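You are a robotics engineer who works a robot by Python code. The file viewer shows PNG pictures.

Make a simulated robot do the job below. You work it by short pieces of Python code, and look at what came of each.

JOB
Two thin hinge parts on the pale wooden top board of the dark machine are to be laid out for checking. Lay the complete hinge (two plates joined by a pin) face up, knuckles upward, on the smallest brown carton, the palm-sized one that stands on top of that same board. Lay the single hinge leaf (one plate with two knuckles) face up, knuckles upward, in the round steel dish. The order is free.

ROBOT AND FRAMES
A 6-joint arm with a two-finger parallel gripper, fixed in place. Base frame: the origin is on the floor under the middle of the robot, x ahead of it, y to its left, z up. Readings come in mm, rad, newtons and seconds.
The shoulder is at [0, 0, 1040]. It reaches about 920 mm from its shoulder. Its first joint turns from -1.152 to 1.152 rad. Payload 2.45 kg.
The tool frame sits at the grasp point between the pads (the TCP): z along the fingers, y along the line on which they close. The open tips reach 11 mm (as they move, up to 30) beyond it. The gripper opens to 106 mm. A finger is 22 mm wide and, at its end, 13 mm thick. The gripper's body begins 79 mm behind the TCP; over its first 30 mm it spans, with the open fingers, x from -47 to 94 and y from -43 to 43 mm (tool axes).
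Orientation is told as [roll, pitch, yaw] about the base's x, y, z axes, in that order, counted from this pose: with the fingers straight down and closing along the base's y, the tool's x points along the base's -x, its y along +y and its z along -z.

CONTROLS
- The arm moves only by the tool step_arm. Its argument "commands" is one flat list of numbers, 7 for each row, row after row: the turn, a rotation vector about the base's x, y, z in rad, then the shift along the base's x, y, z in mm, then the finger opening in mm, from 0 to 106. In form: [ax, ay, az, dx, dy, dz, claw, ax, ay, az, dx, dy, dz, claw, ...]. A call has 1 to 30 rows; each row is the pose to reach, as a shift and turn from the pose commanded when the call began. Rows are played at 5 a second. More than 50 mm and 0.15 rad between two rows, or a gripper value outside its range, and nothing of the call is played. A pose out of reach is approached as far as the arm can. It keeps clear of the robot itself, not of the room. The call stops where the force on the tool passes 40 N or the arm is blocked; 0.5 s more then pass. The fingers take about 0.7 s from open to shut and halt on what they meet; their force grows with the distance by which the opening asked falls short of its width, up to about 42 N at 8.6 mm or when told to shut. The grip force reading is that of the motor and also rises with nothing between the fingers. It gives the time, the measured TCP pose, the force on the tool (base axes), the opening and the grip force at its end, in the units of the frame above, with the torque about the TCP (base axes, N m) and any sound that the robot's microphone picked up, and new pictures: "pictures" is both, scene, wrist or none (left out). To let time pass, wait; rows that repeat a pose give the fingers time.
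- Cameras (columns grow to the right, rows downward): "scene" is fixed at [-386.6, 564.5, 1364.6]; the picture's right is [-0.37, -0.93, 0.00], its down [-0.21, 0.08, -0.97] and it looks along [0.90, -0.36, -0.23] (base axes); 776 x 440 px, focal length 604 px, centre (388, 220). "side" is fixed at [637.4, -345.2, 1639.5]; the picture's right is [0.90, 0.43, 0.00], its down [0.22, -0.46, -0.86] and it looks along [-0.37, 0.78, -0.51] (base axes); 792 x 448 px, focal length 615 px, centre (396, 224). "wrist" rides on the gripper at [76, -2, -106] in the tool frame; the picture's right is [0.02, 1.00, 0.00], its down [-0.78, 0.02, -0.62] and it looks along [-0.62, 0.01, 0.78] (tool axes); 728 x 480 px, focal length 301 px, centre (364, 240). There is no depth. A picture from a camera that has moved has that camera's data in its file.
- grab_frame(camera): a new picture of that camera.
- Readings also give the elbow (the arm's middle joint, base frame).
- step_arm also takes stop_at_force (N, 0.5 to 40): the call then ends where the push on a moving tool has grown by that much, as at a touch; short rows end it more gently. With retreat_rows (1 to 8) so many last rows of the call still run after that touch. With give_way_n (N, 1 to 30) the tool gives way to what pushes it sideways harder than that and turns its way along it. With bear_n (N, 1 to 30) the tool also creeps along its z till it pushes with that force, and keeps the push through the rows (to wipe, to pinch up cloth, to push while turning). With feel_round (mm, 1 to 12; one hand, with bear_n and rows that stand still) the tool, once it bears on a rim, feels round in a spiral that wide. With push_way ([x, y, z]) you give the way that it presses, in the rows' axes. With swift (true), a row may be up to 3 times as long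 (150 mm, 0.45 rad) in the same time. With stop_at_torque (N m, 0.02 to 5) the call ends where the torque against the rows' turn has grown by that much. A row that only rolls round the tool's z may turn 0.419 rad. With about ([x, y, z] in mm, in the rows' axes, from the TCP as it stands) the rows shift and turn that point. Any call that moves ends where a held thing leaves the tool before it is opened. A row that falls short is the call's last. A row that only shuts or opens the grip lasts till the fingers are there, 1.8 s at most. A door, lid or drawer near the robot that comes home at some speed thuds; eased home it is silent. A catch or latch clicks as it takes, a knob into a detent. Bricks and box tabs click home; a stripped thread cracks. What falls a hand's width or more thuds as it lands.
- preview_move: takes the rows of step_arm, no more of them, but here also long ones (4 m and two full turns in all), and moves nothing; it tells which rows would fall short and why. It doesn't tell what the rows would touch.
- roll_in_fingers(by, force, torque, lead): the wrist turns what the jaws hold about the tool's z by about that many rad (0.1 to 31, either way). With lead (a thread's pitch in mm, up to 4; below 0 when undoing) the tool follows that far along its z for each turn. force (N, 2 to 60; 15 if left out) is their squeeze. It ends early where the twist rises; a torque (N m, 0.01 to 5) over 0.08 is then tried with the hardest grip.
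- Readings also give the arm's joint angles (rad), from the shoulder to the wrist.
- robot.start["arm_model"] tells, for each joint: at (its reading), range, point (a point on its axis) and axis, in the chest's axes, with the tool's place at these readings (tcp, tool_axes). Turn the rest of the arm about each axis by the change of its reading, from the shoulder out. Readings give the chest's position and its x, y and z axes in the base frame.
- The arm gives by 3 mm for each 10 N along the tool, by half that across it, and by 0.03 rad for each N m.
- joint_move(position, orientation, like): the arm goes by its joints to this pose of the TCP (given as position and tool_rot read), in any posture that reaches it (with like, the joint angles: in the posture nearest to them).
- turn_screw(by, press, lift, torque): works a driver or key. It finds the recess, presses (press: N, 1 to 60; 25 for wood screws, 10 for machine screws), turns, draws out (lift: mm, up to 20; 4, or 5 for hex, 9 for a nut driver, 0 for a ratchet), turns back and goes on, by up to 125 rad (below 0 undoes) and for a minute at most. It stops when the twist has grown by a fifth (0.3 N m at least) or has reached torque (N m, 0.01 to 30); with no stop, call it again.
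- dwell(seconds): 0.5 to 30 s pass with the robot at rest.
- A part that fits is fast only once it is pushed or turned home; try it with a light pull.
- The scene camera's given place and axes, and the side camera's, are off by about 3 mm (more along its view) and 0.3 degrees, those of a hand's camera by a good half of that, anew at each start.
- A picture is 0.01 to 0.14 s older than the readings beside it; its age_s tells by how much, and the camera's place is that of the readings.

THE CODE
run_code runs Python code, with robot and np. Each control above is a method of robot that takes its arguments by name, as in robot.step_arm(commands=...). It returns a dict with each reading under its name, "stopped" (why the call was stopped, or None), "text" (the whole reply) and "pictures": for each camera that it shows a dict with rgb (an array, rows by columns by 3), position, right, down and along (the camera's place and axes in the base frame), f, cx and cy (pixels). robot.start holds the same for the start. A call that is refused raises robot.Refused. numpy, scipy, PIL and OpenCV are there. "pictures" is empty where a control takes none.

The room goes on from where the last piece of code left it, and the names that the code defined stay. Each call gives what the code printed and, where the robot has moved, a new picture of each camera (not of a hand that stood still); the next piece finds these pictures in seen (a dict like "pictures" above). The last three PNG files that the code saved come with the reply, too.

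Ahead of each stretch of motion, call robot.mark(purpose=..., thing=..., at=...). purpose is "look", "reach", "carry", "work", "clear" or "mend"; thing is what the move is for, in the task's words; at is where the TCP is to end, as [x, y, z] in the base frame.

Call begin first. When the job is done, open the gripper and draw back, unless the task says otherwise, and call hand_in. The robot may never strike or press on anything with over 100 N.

Request:
begin()

```text
The code runs in /workdir/runs/start0.
clock: 0.0
position: [318.5, 66.6, 1336.8]
tool_rot: [0.0, -0.001, 0.0]
ft_force: [0.5, 0.4, 0.3]
wrist_torque: [-0.01, 0.02, 0.04]
finger_gap: 105.9
grip_force: 0.1
joint angles: [-0.208, 0.096, 0.0, 0.742, 0.0, 1.571, 0.208]
elbow: [28.4, 5.6, 1351.3]
chest position: [0.0, 0.2, 1041.0]
chest axes: [[1.0, 0.0004, 0.0], [-0.0004, 1.0, 0.0], [0.0, 0.0, 1.0]]
at 0 s; pictures: scene, wrist, side
```

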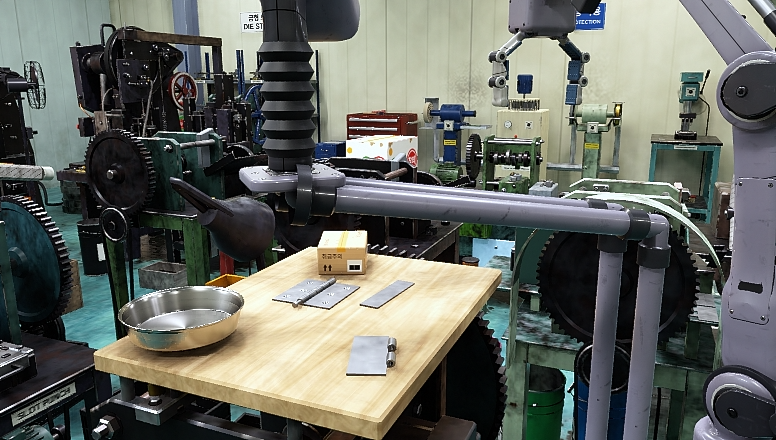

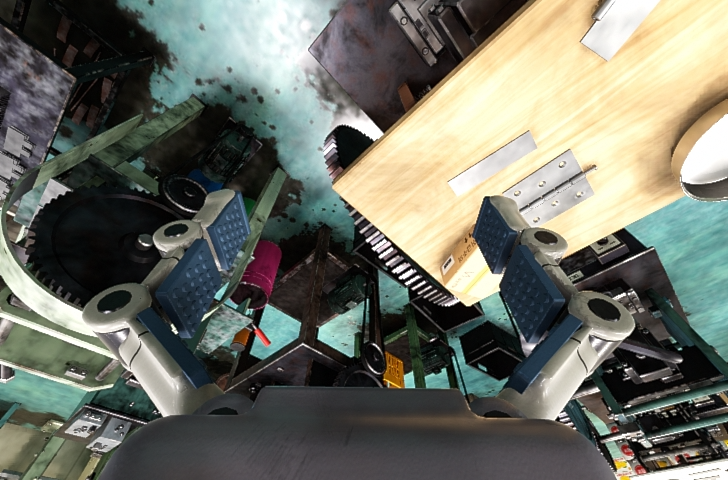

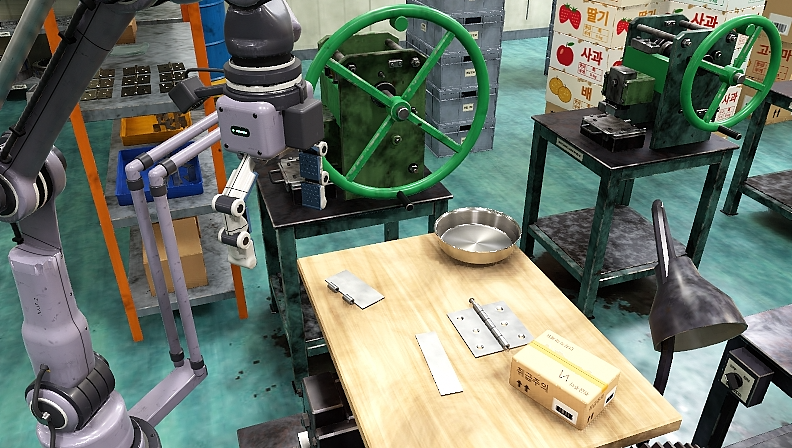

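```python
from PIL import Image
import cv2, json
S=robot.start
print(S.keys())
for k,v in S.items():
    if k not in('pictures',): print(k, v)
P=S['pictures']
for k,p in P.items():
    print(k,{a:b for a,b in p.items() if a!='rgb'})
def crop(p,box,s,name):
    im=Image.fromarray(p['rgb']).crop(box); im=im.resize((im.width*s,im.height*s),Image.BICUBIC); im.save(name)
crop(P['scene'],(250,220,440,400),6,'a.png')
crop(P['side'],(300,250,560,410),5,'b.png')
crop(P['wrist'],(420,0,728,310),4,'c.png')
```

```text
dict_keys(['stopped', 'text', 'clock', 'position', 'tool_rot', 'ft_force', 'wrist_torque', 'finger_gap', 'grip_force', 'joint angles', 'elbow', 'chest position', 'chest axes', 'pictures', 'arm_model'])
stopped None
text clock: 0.0
position: [318.5, 66.6, 1336.8]
tool_rot: [0.0, -0.001, 0.0]
ft_force: [0.5, 0.4, 0.3]
wrist_torque: [-0.01, 0.02, 0.04]
finger_gap: 105.9
grip_force: 0.1
joint angles: [-0.208, 0.096, 0.0, 0.742, 0.0, 1.571, 0.208]
elbow: [28.4, 5.6, 1351.3]
chest position: [0.0, 0.2, 1041.0]
chest axes: [[1.0, 0.0004, 0.0], [-0.0004, 1.0, 0.0], [0.0, 0.0, 1.0]]
clock 0.0
position [318.5, 66.6, 1336.8]
tool_rot [0.0, -0.001, 0.0]
ft_force [0.5, 0.4, 0.3]
wrist_torque [-0.01, 0.02, 0.04]
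finger_gap 105.9
grip_force 0.1
joint angles [-0.208, 0.096, 0.0, 0.742, 0.0, 1.571, 0.208]
elbow [28.4, 5.6, 1351.3]
chest position [0.0, 0.2, 1041.0]
chest axes [[1.0, 0.0004, 0.0], [-0.0004, 1.0, 0.0], [0.0, 0.0, 1.0]]
arm_model {'at': [-0.20787, 0.09669, 0.0, 0.74159, -0.0007, 1.57027, 0.20769], 'range': [[-1.11701, 1.11701], [-0.90757, 1.46608], [0.0, 0.0], [0.48869, 2.9147], [-2.86234, 2.86234], [-2.00713, 2.00713], [-3.00197, 3.00197]], 'point': [[0.0, 0.0, -115.0], [0.0, 0.0, 0.0], [8.8, 1.9, 93.2], [29.5, 6.2, 310.5], [219.8, 46.4, 522.9], [317.7, 67.0, 522.9], [317.7, 67.0, 458.9]], 'axis': [[0.0, 0.0, -1.0], [0.0, 0.0, 0.0], [0.0, 0.0, 0.0], [0.0, 0.0, 0.0], [0.9785, 0.2064, 0.0], [-0.2064, 0.9785, -0.0008], [0.0007, -0.0006, -1.0]], 'slides': [False, False, False, False, False, False, False], 'tcp': [317.9, 66.9, 296.9], 'tool_axes': [[-1.0, -0.0002, -0.0007], [-0.0002, 1.0, -0.0006], [0.0007, -0.0006, -1.0]]}
scene {'position': array([-386.6,  564.5, 1364.6]), 'right': array([-0.3698, -0.9291,  0.    ]), 'down': array([-0.2107,  0.0839, -0.9739]), 'along': array([ 0.9049, -0.3601, -0.2268]), 'f': 604.4, 'cx': 388.0, 'cy': 220.0, 'age_s': 0.03}
wrist {'position': array([ 241.3,   64.6, 1442.6]), 'right': array([-2.200e-02,  9.998e-01, -7.000e-04]), 'down': array([0.7821, 0.0177, 0.6228]), 'along': array([ 0.6226,  0.0132, -0.7823]), 'f': 300.7, 'cx': 364.0, 'cy': 240.0, 'age_s': 0.049}
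side {'position': array([ 637.4, -345.2, 1639.5]), 'right': array([0.9024, 0.4309, 0.    ]), 'down': array([ 0.2195, -0.4597, -0.8605]), 'along': array([-0.3708,  0.7765, -0.5094]), 'f': 615.4, 'cx': 396.0, 'cy': 224.0, 'age_s': 0.036}
at 0 s; pictures: a.png, b.png, c.png
```

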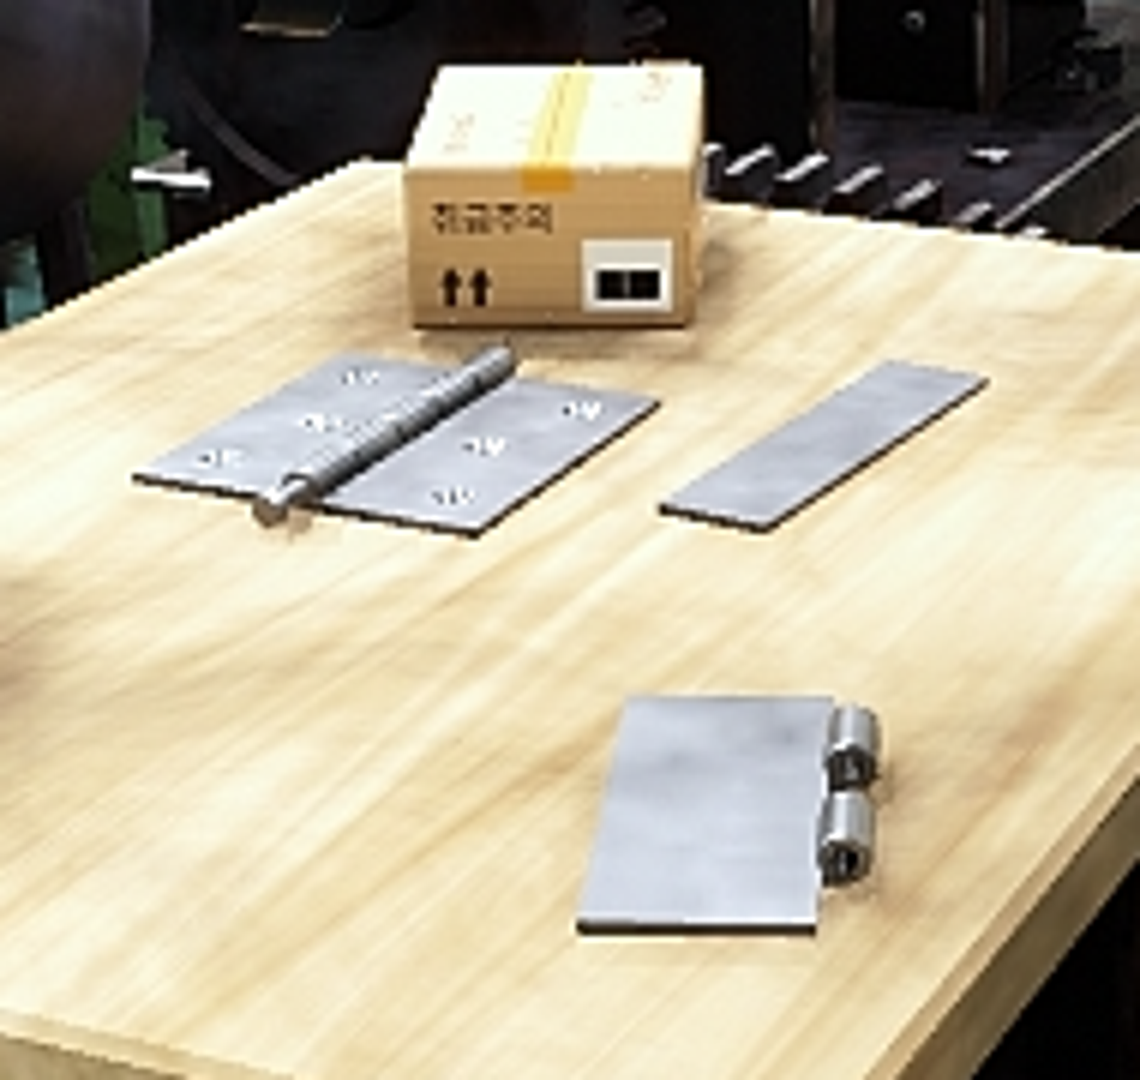

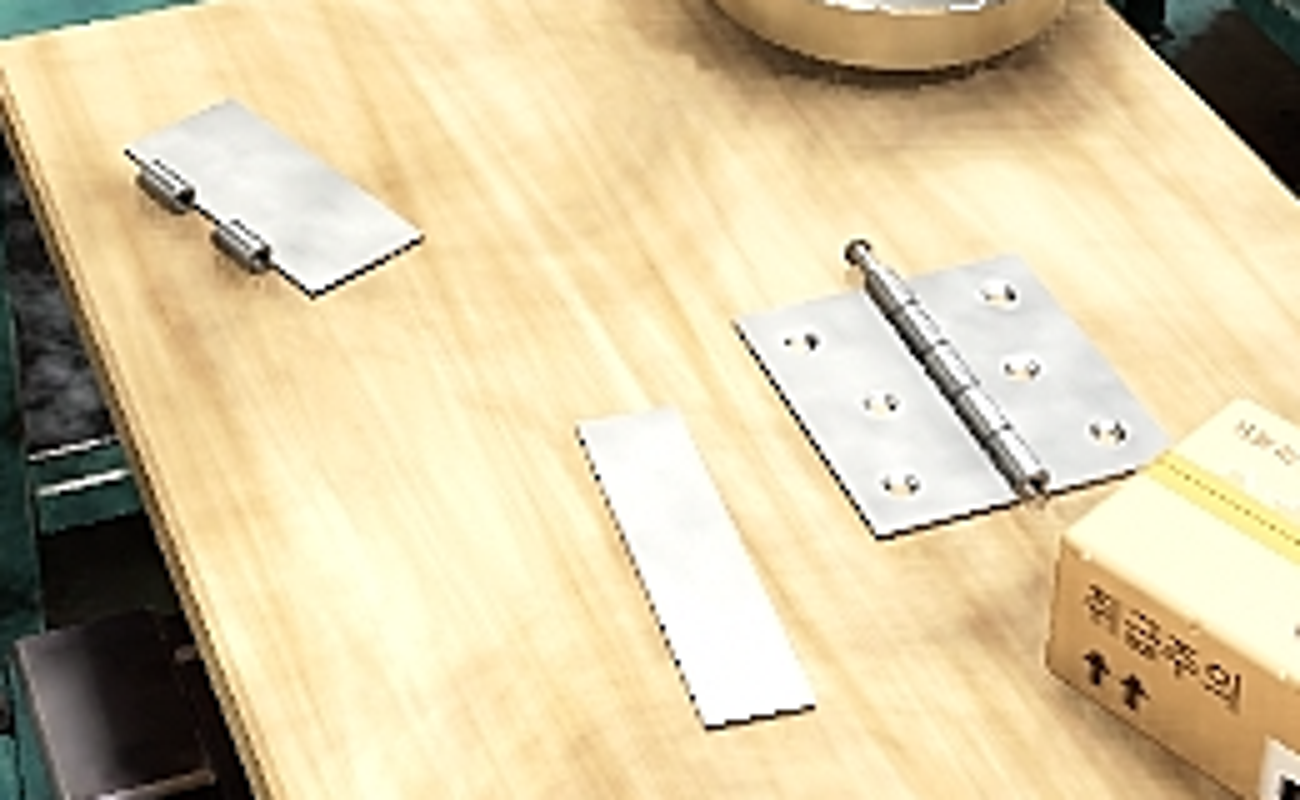

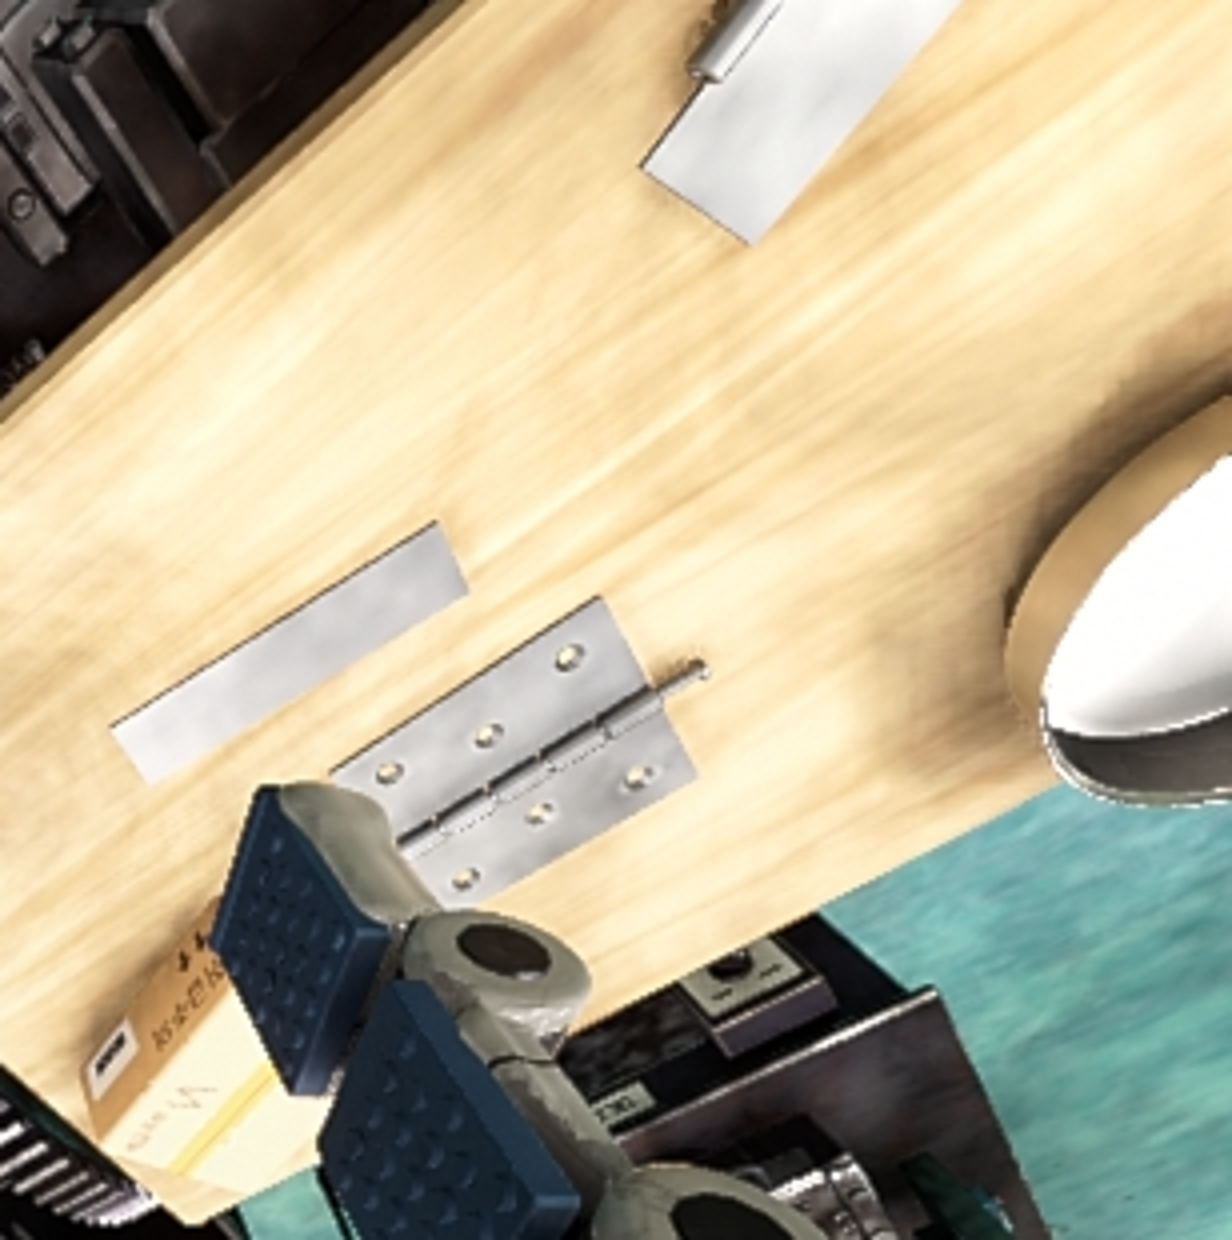

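```python
def ray(p,u,v):
    d=p['along']+p['right']*(u-p['cx'])/p['f']+p['down']*(v-p['cy'])/p['f']
    return np.array(p['position'],float), d/np.linalg.norm(d)
def tri(obs):
    A=np.zeros((3,3));b=np.zeros(3);R=[]
    for p,u,v in obs:
        o,d=ray(p,u,v);M=np.eye(3)-np.outer(d,d);A+=M;b+=M@o;R.append((M,o))
    x=np.linalg.solve(A,b)
    return x,[round(float(np.linalg.norm(M@(x-o))),1) for M,o in R]
def proj(p,X):
    d=np.array(X,float)-p['position'];z=d@p['along']
    return np.stack([p['cx']+p['f']*(d@p['right'])/z,p['cy']+p['f']*(d@p['down'])/z],-1)
def onz(p,u,v,z):
    o,d=ray(p,u,v);return o+d*(z-o[2])/d[2]
np.set_printoptions(precision=1,suppress=True)
sc=lambda x,y:(P['scene'],250+x/6,220+y/6)
si=lambda x,y:(P['side'],300+x/5,250+y/5)
wr=lambda x,y:(P['wrist'],420+x/4,y/4)
F={'leaf kn near':[sc(817,924),si(124,151)],'leaf free near':[sc(577,923),si(228,98)],
'leaf free far':[sc(627,697),si(425,236),wr(752,245)],'leaf kn far':[sc(835,697),si(312,293),wr(641,166)],
'h rn':[sc(477,529),si(733,321),wr(600,596)],'h ln':[sc(133,475),si(1015,254),wr(697,775)],'h rf':[sc(661,399),si(880,536),wr(330,772)],
'pinhead':[sc(268,507),si(857,252),wr(702,668)],
's ln':[sc(660,506),si(675,406),wr(469,592)],'s rn':[sc(768,523),si(577,424),wr(437,521)],'s rf':[sc(990,376),si(706,726),wr(109,727)],'s lf':[sc(890,362),si(816,705),wr(148,785)]}
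T={}
for k,o in F.items():
    T[k],e=tri(o);print(k,T[k],e)
crop(P['scene'],(80,210,400,380),4,'a.png')
crop(P['side'],(420,190,700,448),4,'b.png')
```

```text
leaf kn near [ 180.3  341.6 1049.1] [0.5, 0.5]
leaf free near [ 196.2  382.4 1049.4] [0.4, 0.4]
leaf free far [ 289.1  342.2 1049.4] [1.2, 1.2, 0.1]
leaf kn far [ 271.1  301.8 1049.9] [0.6, 0.8, 0.1]
h rn [ 391.6  344.7 1049.7] [0.9, 0.9, 0.3]
h ln [ 458.8  412.5 1049.4] [0.8, 1.3, 0.5]
h rf [ 461.5  275.  1049.6] [1.1, 1.7, 1.1]
pinhead [ 415.1  389.1 1053. ] [0.8, 0.8, 0.5]
s ln [ 390.8  300.  1050. ] [1.7, 1.5, 0.1]
s rn [ 368.1  280.6 1050.4] [1.1, 1.4, 0.5]
s rf [ 444.5  189.  1050.3] [1.2, 1.7, 1.1]
s lf [ 467.6  208.2 1049.8] [1.4, 1.5, 0.6]
at 0 s; pictures: a.png, b.png
```

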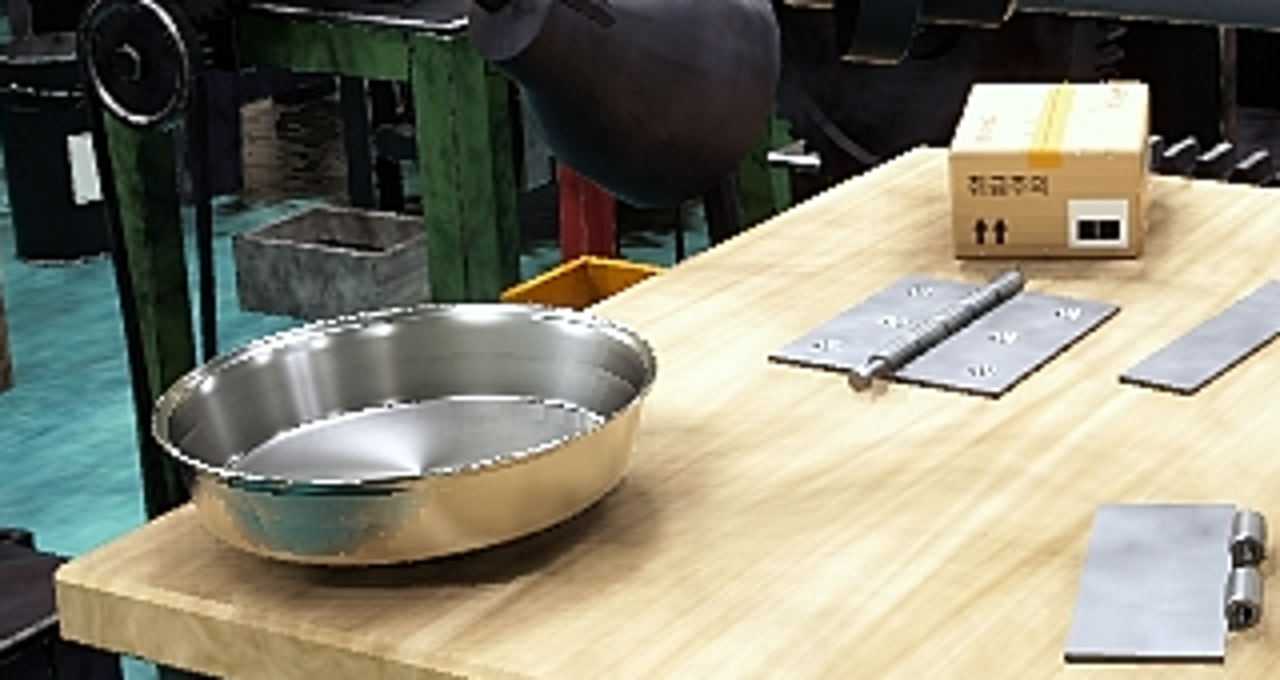

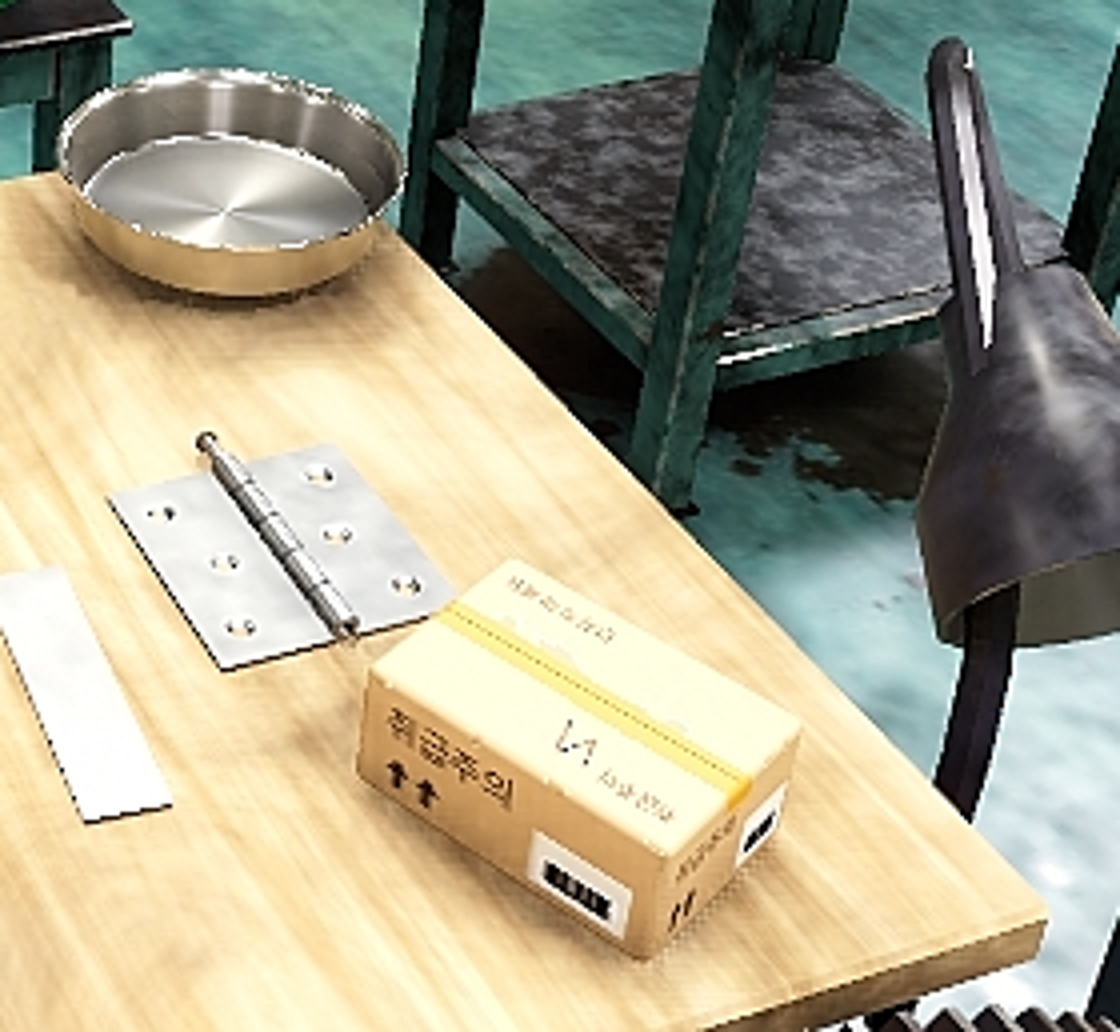

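```python
sc2=lambda x,y:(P['scene'],80+x/4,210+y/4)
si2=lambda x,y:(P['side'],420+x/4,190+y/4)
F2={'c near left':[sc(404,168),si2(514,558)],'c near right':[sc(698,167),si2(370,668)],'c far right':[sc(703,65),si2(667,858)],'c far left':[sc(441,65),si2(803,722)],
'c nr bottom':[sc(692,326),si2(356,775)],'dish c':[sc2(421,474),si2(224,212)],'board far left':[sc2(920,146),si2(1047,919)],
'board nr':[(P['scene'],378,423),(P['side'],297,259)],'board fr':[(P['scene'],501,270),(P['wrist'],333,186)],
'lamp top':[(P['scene'],172,181),(P['side'],657,203)],'lamp neck':[(P['scene'],208,215),(P['side'],672,265)],'lamp body':[(P['scene'],246,230),(P['side'],698,325)]}
for k,o in F2.items():
    T[k],e=tri(o);print(k,T[k],e)
from scipy.optimize import least_squares
rim=[sc2(152,425),sc2(655,365),sc2(470,304),sc2(330,483),sc2(220,360),sc2(520,455),si2(58,155),si2(405,168),si2(225,68),si2(240,250),si2(110,85),si2(340,95)]
def res(q):
    return [np.linalg.norm(onz(p,u,v,q[2])[:2]-q[:2])-q[3] for p,u,v in rim]
r=least_squares(res,[320,560,1085,80]);print(r.x,r.fun)
for x,y in [(85,192),(225,137),(366,205),(130,152),(320,160)]:
    X=onz(*si2(x,y),1049);print(X,np.linalg.norm(X[:2]-T['dish c'][:2]))
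for a,b in [('leaf kn near','leaf free near'),('leaf kn far','leaf free far'),('leaf kn near','leaf kn far'),('leaf free near','leaf free far'),('h rn','h ln'),('h rn','h rf'),('c near left','c near right'),('c far left','c far right'),('c near left','c far left'),('c near right','c far right')]:
    d=T[b]-T[a];print(a,b,np.linalg.norm(d),np.degrees(np.arctan2(d[1],d[0])))
crop(P['scene'],(335,325,410,385),14,'a.png')
crop(P['scene'],(265,265,370,320),12,'b.png')
crop(P['side'],(170,60,340,280),5,'c.png')
```

```text
c near left [ 546.3  319.3 1095.3] [1.3, 1.3]
c near right [ 517.5  244.9 1095.9] [2.2, 2.2]
c far right [ 618.1  206.1 1096.7] [0.8, 0.8]
c far left [ 645.6  280.2 1097. ] [0.6, 0.6]
c nr bottom [ 517.8  246.1 1049.5] [1.2, 1.2]
dish c [ 370.1  539.6 1058.8] [1.0, 1.0]
board far left [ 727.1  284.9 1046. ] [0.6, 0.6]
board nr [ 100.2  381.2 1043.8] [0.1, 0.1]
board fr [ 454.4   23.4 1048.9] [0.3, 0.3]
lamp top [ 641.2  532.4 1205.6] [1.6, 1.6]
lamp neck [ 679.3  478.2 1138.5] [3.6, 3.6]
lamp body [ 725.7  409.4 1095.6] [5.0, 5.0]
[ 369.   540.9 1088.5   75.2] [-2.   0.   0.6  0.5 -4.4  0.3 -2.4  1.4  2.2  0.5  1.1  2.2]
[ 303.1  545.3 1049. ] 67.25559409448154
[ 344.3  619.2 1049. ] 83.65060490463841
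[ 421.3  589.5 1049. ] 71.40912264599362
[ 308.9  587.1 1049. ] 77.49621136328281
[ 390.9  618.3 1049. ] 81.34005124955516
leaf kn near leaf free near 43.811144495351975 68.63888824843471
leaf kn far leaf free far 44.23859863601988 66.00267627610876
leaf kn near leaf kn far 99.14214518803904 -23.68387078049787
leaf free near leaf free far 101.1579886675657 -23.422953076594037
h rn h ln 95.52661523435866 45.23118539987902
h rn h rf 98.77693884095244 -44.92772382628541
c near left c near right 79.76301325411501 -111.16014248591954
c far left c far right 79.00306619309278 -110.37742128220633
c near left c far left 106.68301007606141 -21.50580562646256
c near right c far right 107.74964560373067 -21.095205913132244
at 0 s; pictures: a.png, b.png, c.png
```

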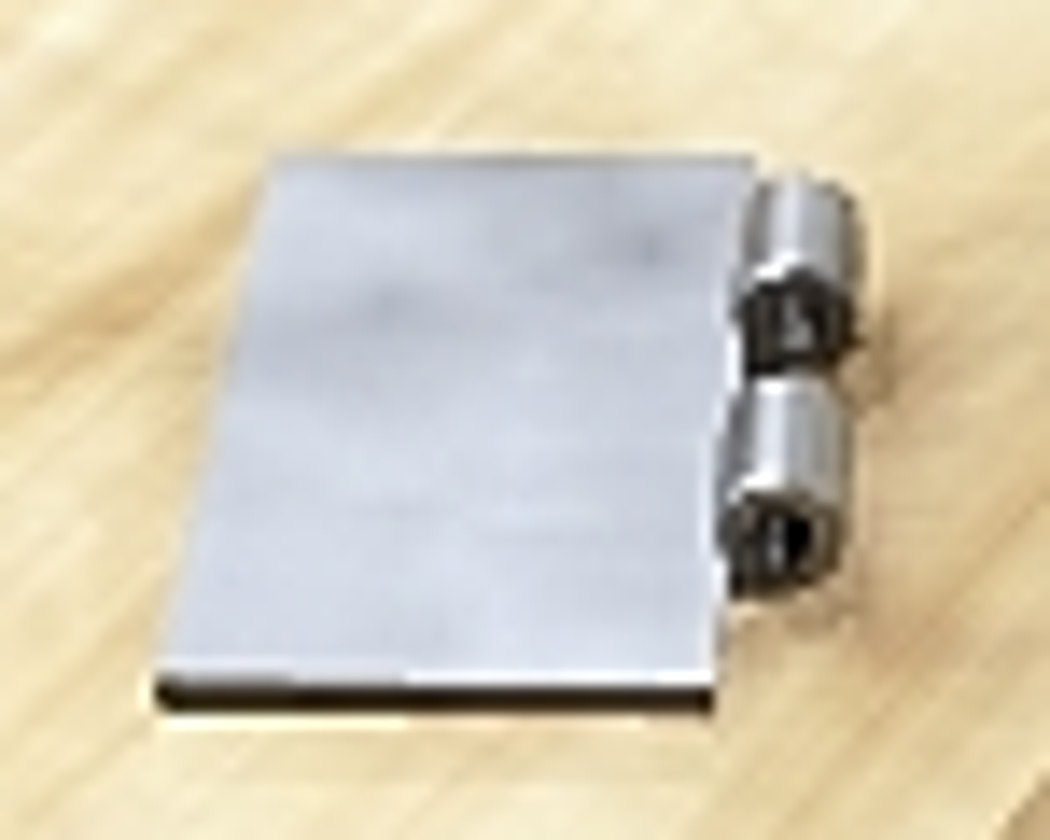

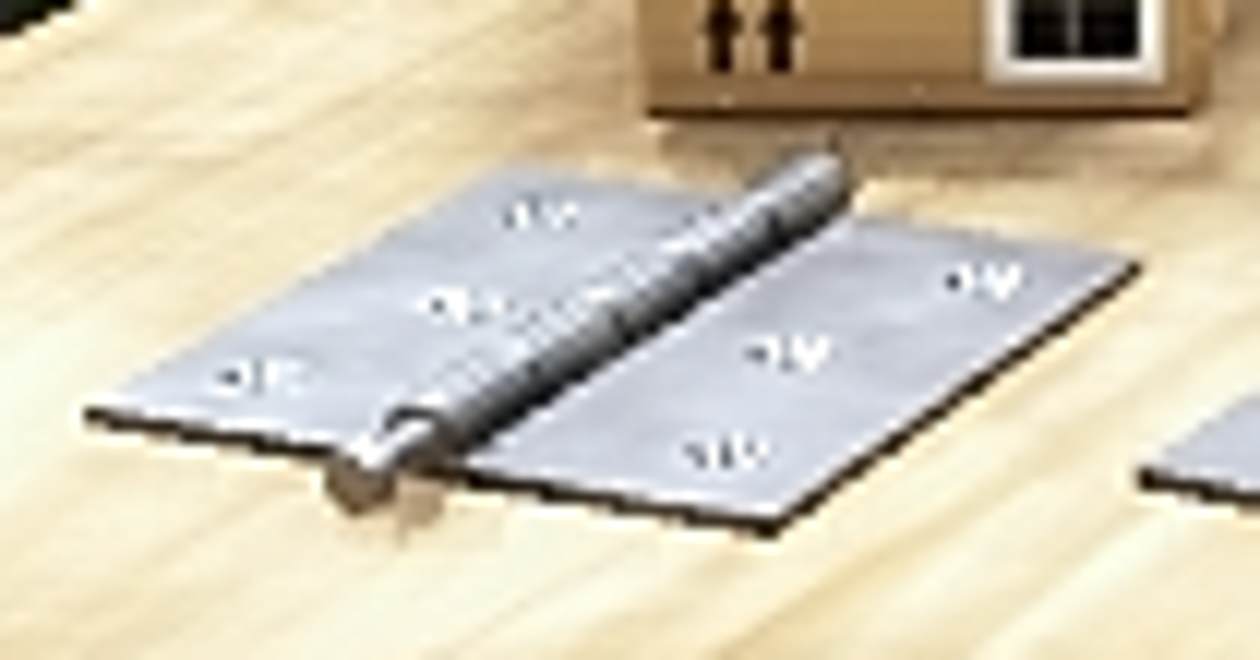

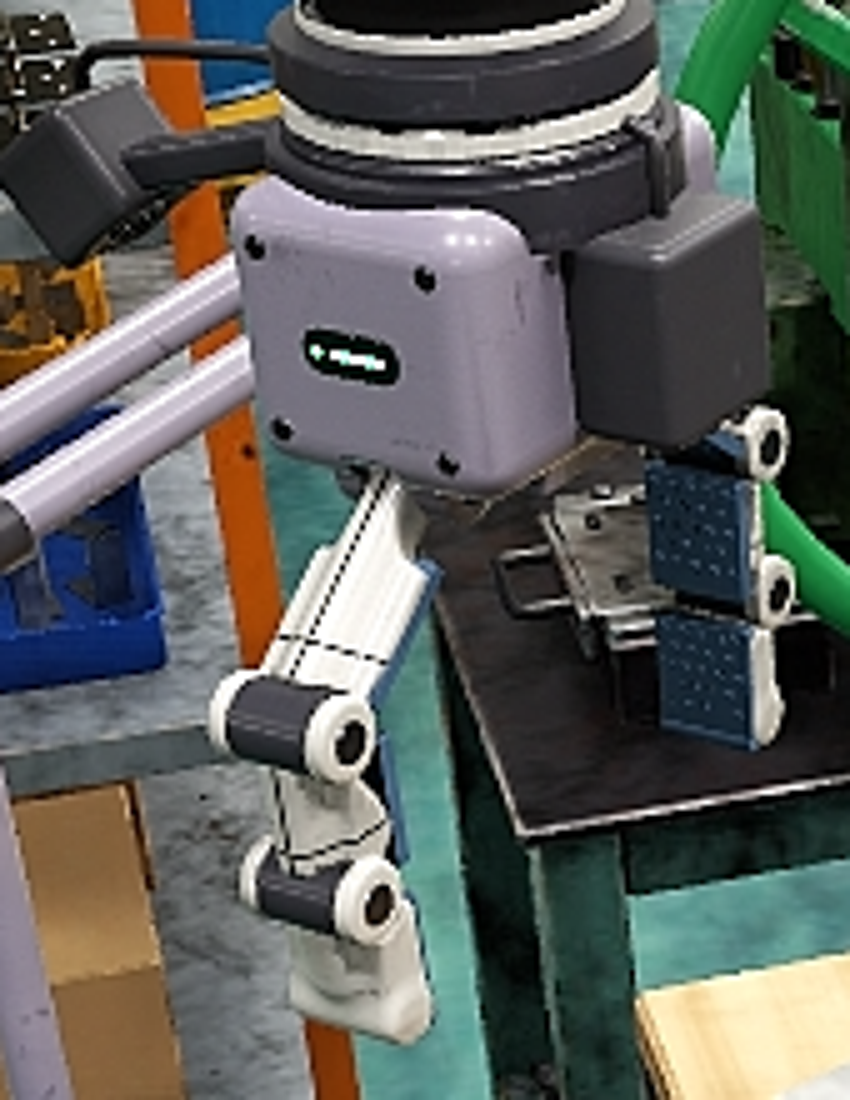

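```python
for a,b in [((655,225),(135,165)),((615,220),(158,175)),((655,225),(158,175)),((615,220),(135,165))]:
    print(tri([(P['scene'],*a),(P['side'],*b)]))
for z in (1250,1270,1290): print(onz(P['scene'],290,180,z), proj(P['side'],onz(P['scene'],290,180,z)))
# finger tips at start
print(tri([(P['scene'],501,105),(P['wrist'],487,197),(P['side'],311,208)]))
print(tri([(P['scene'],572,104),(P['wrist'],243,213),(P['side'],248,265)]))
r=robot.preview_move(commands=[0,0,-0.41,234-318.5,342-66.6,1140-1336.8,70, 0,0,-0.41,234-318.5,342-66.6,1072-1336.8,70, 0,0,-0.41,369-318.5,541-66.6,1075-1336.8,70, 0,0,-0.785,460-318.5,344-66.6,1078-1336.8,70, 0,0,-0.37,582-318.5,263-66.6,1128-1336.8,70])
print(r['text'])
crop(P['scene'],(470,0,620,125),8,'a.png')
crop(P['wrist'],(150,170,580,350),3,'b.png')
```

```text
(array([ -54.6,  222. , 1259.3]), [2.1, 2.1])
(array([  -9.9,  219.2, 1253.5]), [2.4, 2.4])
(array([ -26.4,  214.2, 1251.9]), [17.2, 17.2])
(array([ -40.1,  227.8, 1260.8]), [11.7, 11.7])
[ 304.3  412.7 1250. ] [413.6 165.6]
[ 183.8  439.2 1270. ] [350.5 133.4]
[  63.2  465.7 1290. ] [294.2 104.6]
(array([ 312.6,  123.5, 1327.3]), [4.5, 4.8, 2.6])
(array([ 319.1,    9.1, 1328.2]), [3.6, 2.0, 2.5])
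would fall short: row 3, 5 (row 3: the arm is stretched; short by 13.0 mm and 0.0 rad; no clear posture reaches the last pose from here; it does with the tool turned by [0.489, -0.192, 0.0] rad about the base axes)
at 0 s; pictures: scene, wrist, side, a.png, b.png
```

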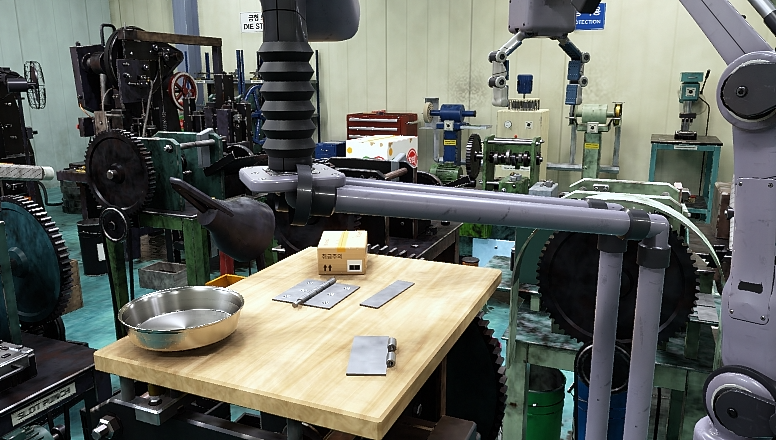

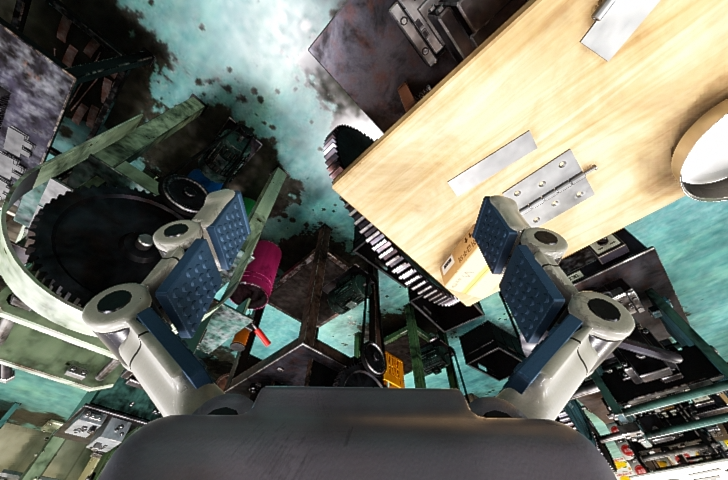

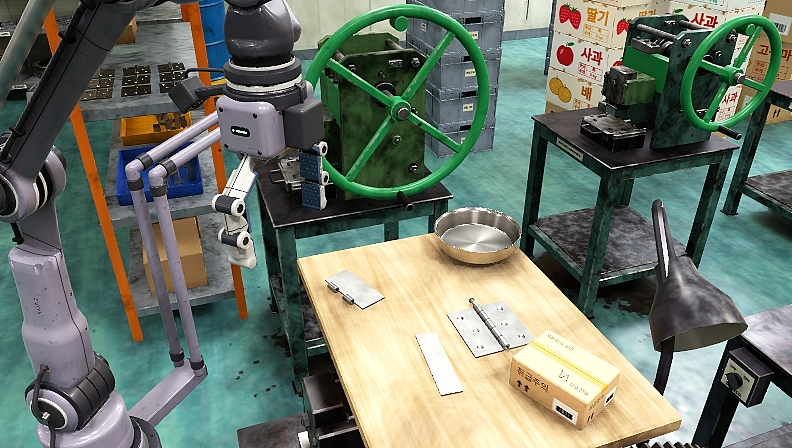

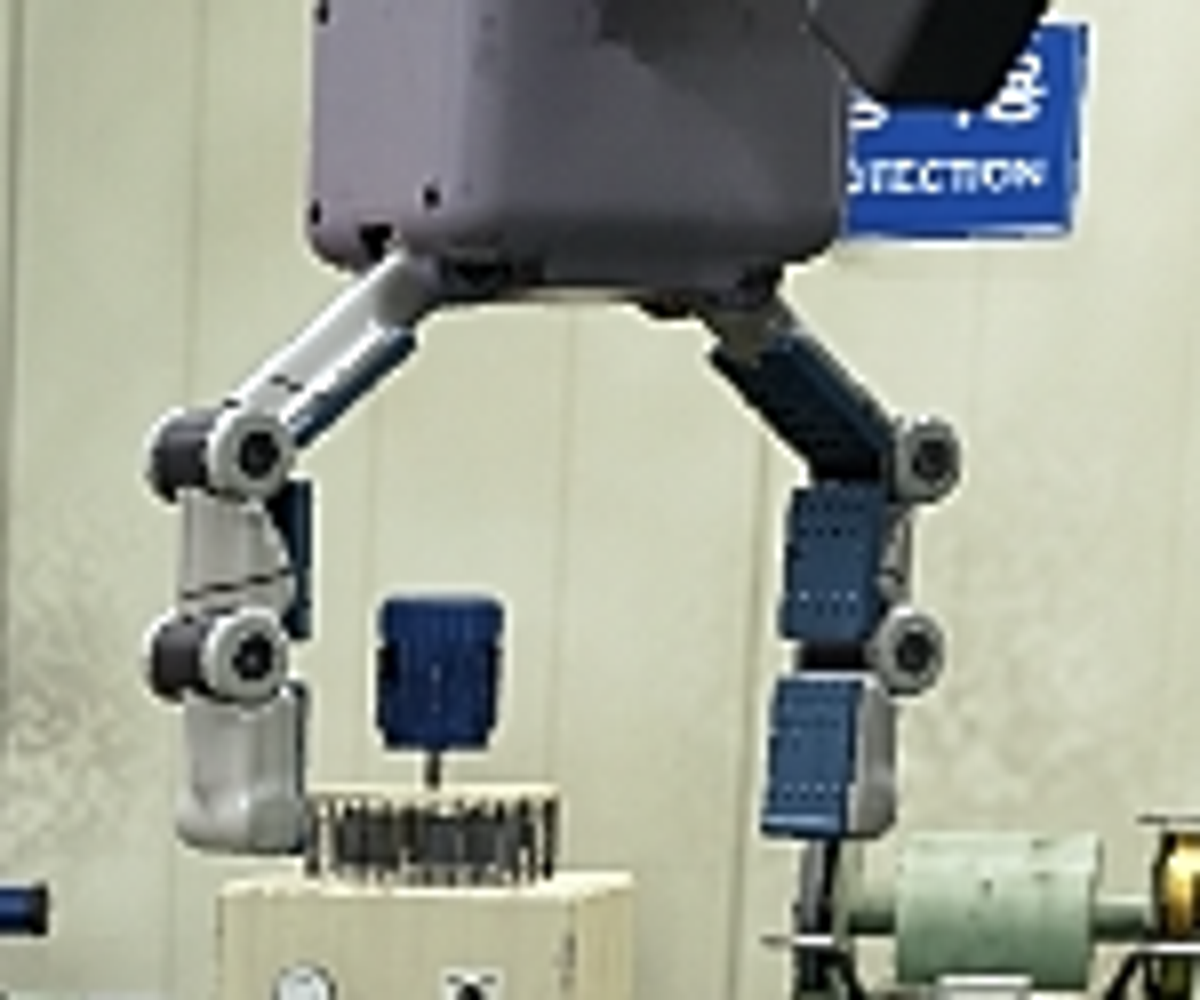

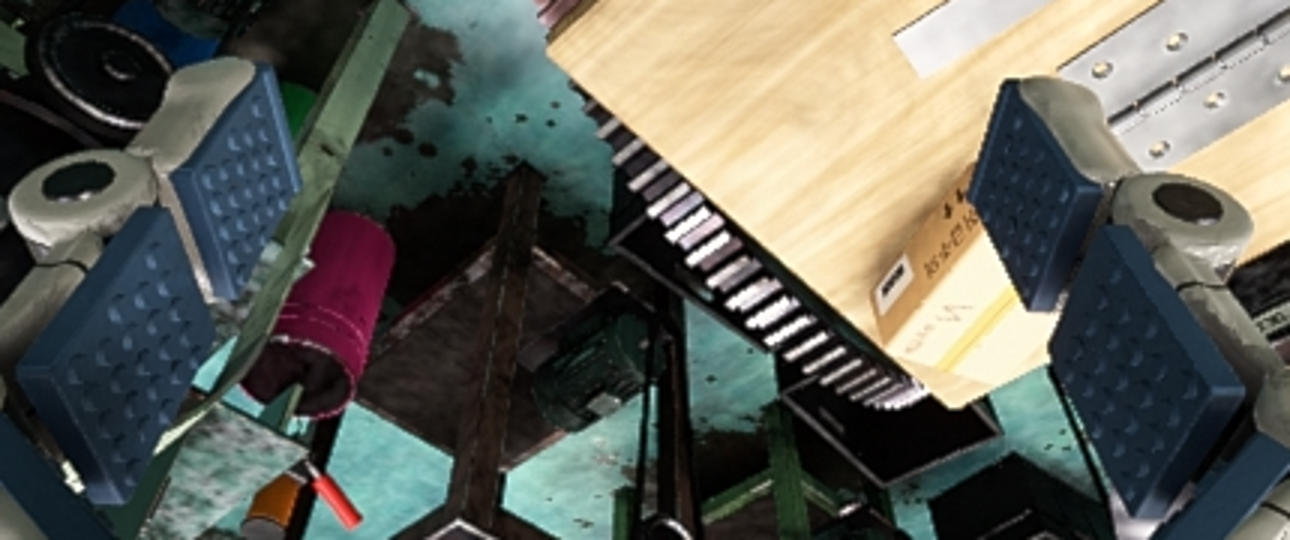

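```python
from scipy.spatial.transform import Rotation as Rot
C=np.mean([T[k] for k in T if k.startswith('leaf')],0); a=np.radians(-23.5)
u=np.array([np.cos(a),np.sin(a),0]);v=np.array([-np.sin(a),np.cos(a),0])
for o in [si(148,172),si(185,200),si(222,232),si(260,260),sc(843,862),sc(851,765),wr(707,74)]:
    X=onz(*o,1052);print((X-C)@u,(X-C)@v)
def Rz(a): return Rot.from_rotvec([0,0,a])
def ori(yaw,tilt=0,az=None):
    az=yaw if az is None else az
    return Rot.from_rotvec(np.radians(tilt)*np.array([np.sin(np.radians(az)),-np.cos(np.radians(az)),0]))*Rz(np.radians(yaw))
def stretch(p,R):
    w=np.array(p)+R.apply([0,0,226.]);return np.hypot(np.hypot(w[0],w[1])-100,w[2]-1041)
cmd={'p':np.array(S['position']),'R':Rot.identity(),'g':106.}
def row(p,R,g): return [*(R*cmd['R'].inv()).as_rotvec(),*(np.array(p)-cmd['p']),g]
def prev(poses): return robot.preview_move(commands=[float(x) for q in poses for x in row(*q)])['text']
rd=np.array([369,541,0])/np.hypot(369,541)
for p,R in [(np.array([369,541,1077])-20*rd,ori(55.7)),(np.array([369,541,1077])-20*rd,ori(55.7,2)),(np.array([369,541,1135])-24*rd,ori(55.7,9)),
            ([582-28-2,263+11,1129],ori(-21.3,3)),([582-28-2,263+11,1129],ori(-21.3,5))]:
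    print(stretch(p,R),prev([(p,R,60)]))
```

```text
-31.55853502283694 -24.22532582632743
-11.65288179623599 -24.122445656259217
9.387567539181058 -25.255898371922907
28.43719111211289 -24.909680135556773
-30.689931891192572 -26.570760494675483
11.550886011496125 -27.009915372214326
28.562013231439447 -24.530389751965366
595.5833529351818 every row is in reach
588.4491697762567 every row is in reach
588.3479243256986 every row is in reach
597.3582370857672 every row is in reach
592.6625451238478 every row is in reach
at 0 s; pictures: scene, wrist, side
```

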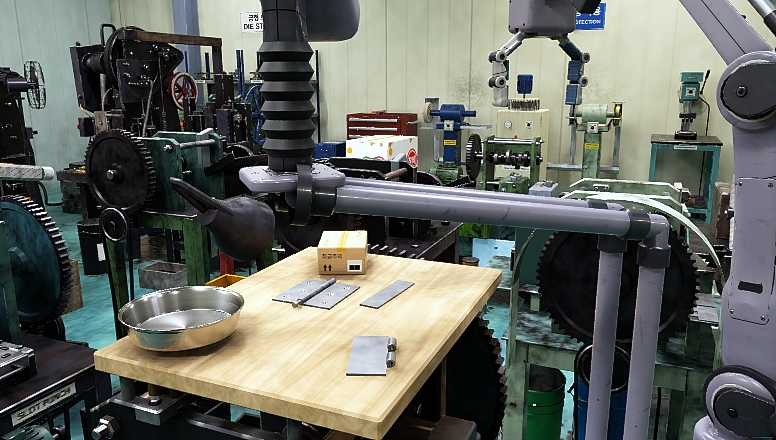

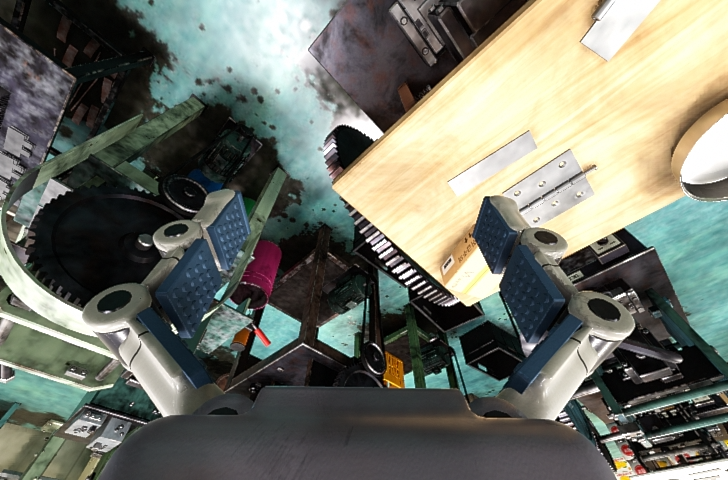

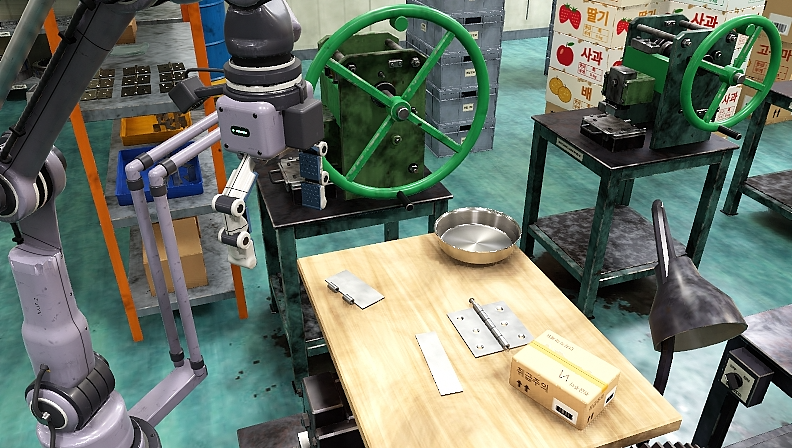

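```python
from math import comb
def bez(pts,t):
    n=len(pts)-1;return sum(comb(n,i)*t**i*(1-t)**(n-i)*np.array(p,float) for i,p in enumerate(pts))
def ease(t): return (1-np.cos(np.pi*np.clip(t,0,1)))/2
def curve(pts,n):
    ts=np.linspace(0,1,400);X=np.array([bez(pts,t) for t in ts]);s=np.r_[0,np.cumsum(np.linalg.norm(np.diff(X,axis=0),axis=1))]
    return [bez(pts,np.interp(ease(i/n)*s[-1],s,ts)) for i in range(1,n+1)]
def slerp(A,B,t): return Rot.from_rotvec((B*A.inv()).as_rotvec()*t)*A
def run(poses,**k):
    r=robot.step_arm(commands=[float(x) for q in poses for x in row(*q)],**k)
    if r['stopped'] is None: cmd.update(p=np.array(poses[-1][0],float),R=poses[-1][1],g=poses[-1][2])
    else: cmd.update(p=np.array(r['position'],float),R=Rot.from_euler('xyz',r['tool_rot']),g=poses[-1][2])
    print(r['text']);return r
G=C-20*u-4.3*v; H=np.array([G[0],G[1],1108.]); R1=ori(-23.5,1.5)
n=14;pts=curve([cmd['p'],[H[0]+15,H[1]-30,1240],H],n)
poses=[(p,slerp(cmd['R'],R1,ease((i+1)/n)),max(64,106-6*max(0,i-2))) for i,p in enumerate(pts)]
t=prev(poses);print(t)
if t.startswith('every'):
    robot.mark(purpose='reach',thing='single hinge leaf',at=[float(G[0]),float(G[1]),1074.])
    r=run(poses)
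```

```text
every row is in reach
clock: 3.2
position: [213.9, 347.0, 1107.9]
tool_rot: [0.0, -0.03, -0.409]
ft_force: [1.0, 0.8, -0.3]
wrist_torque: [0.04, 0.02, 0.02]
finger_gap: 63.5
grip_force: 0.0
joint angles: [-1.035, 0.061, 0.0, 1.634, -0.03, 1.566, 1.443]
elbow: [12.2, 14.1, 1352.9]
joints allow a turn about the tool's z of: [1.571, -4.363]
chest position: [0.0, 0.2, 1041.0]
chest axes: [[1.0, 0.0, 0.0], [0.0, 1.0, 0.0], [0.0, 0.0, 1.0]]
at 3 s; pictures: scene, wrist, side
```

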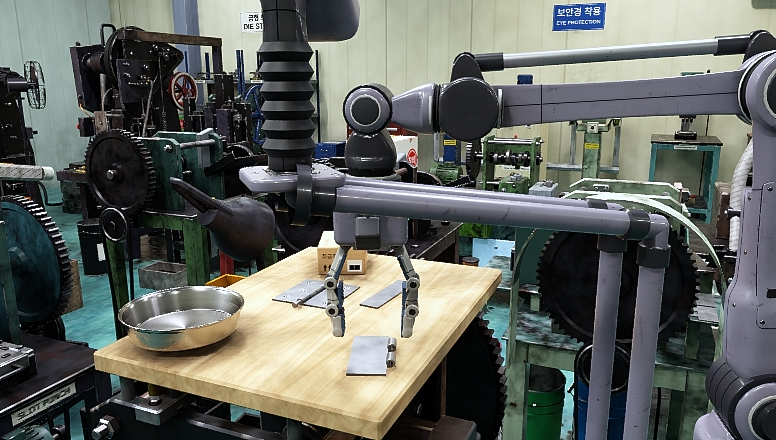

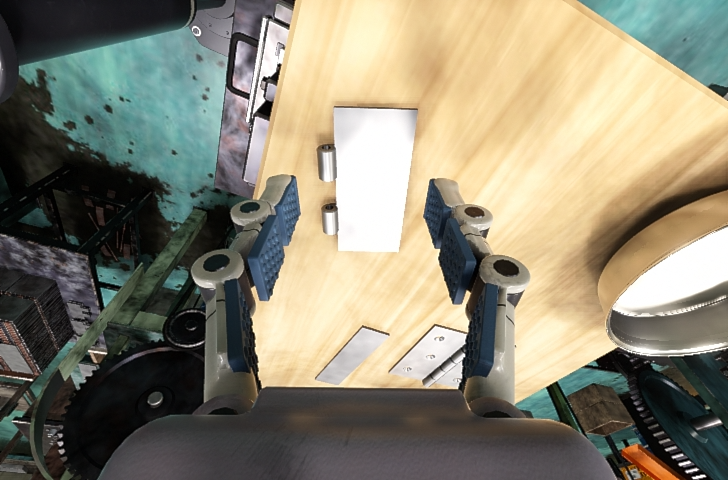

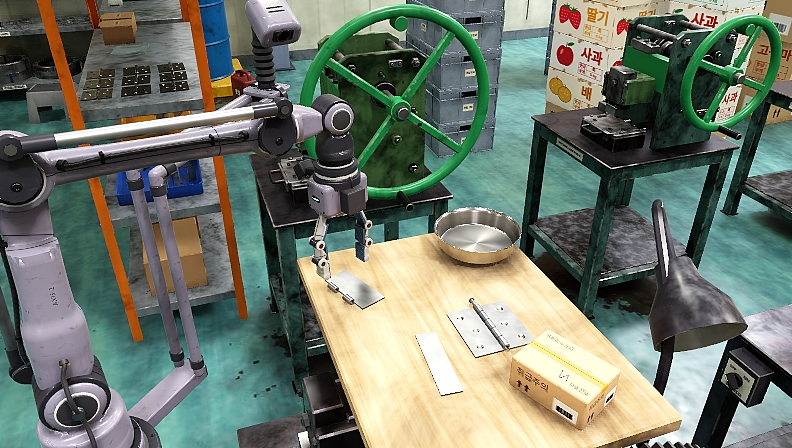

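```python
P1=dict(seen); r1=r
crop(P1['wrist'],(270,90,470,270),6,'a.png')
crop(P1['scene'],(310,270,440,390),9,'b.png')
crop(P1['wrist'],(580,180,728,370),6,'c.png')
```

```text
at 3 s; pictures: a.png, b.png, c.png
```

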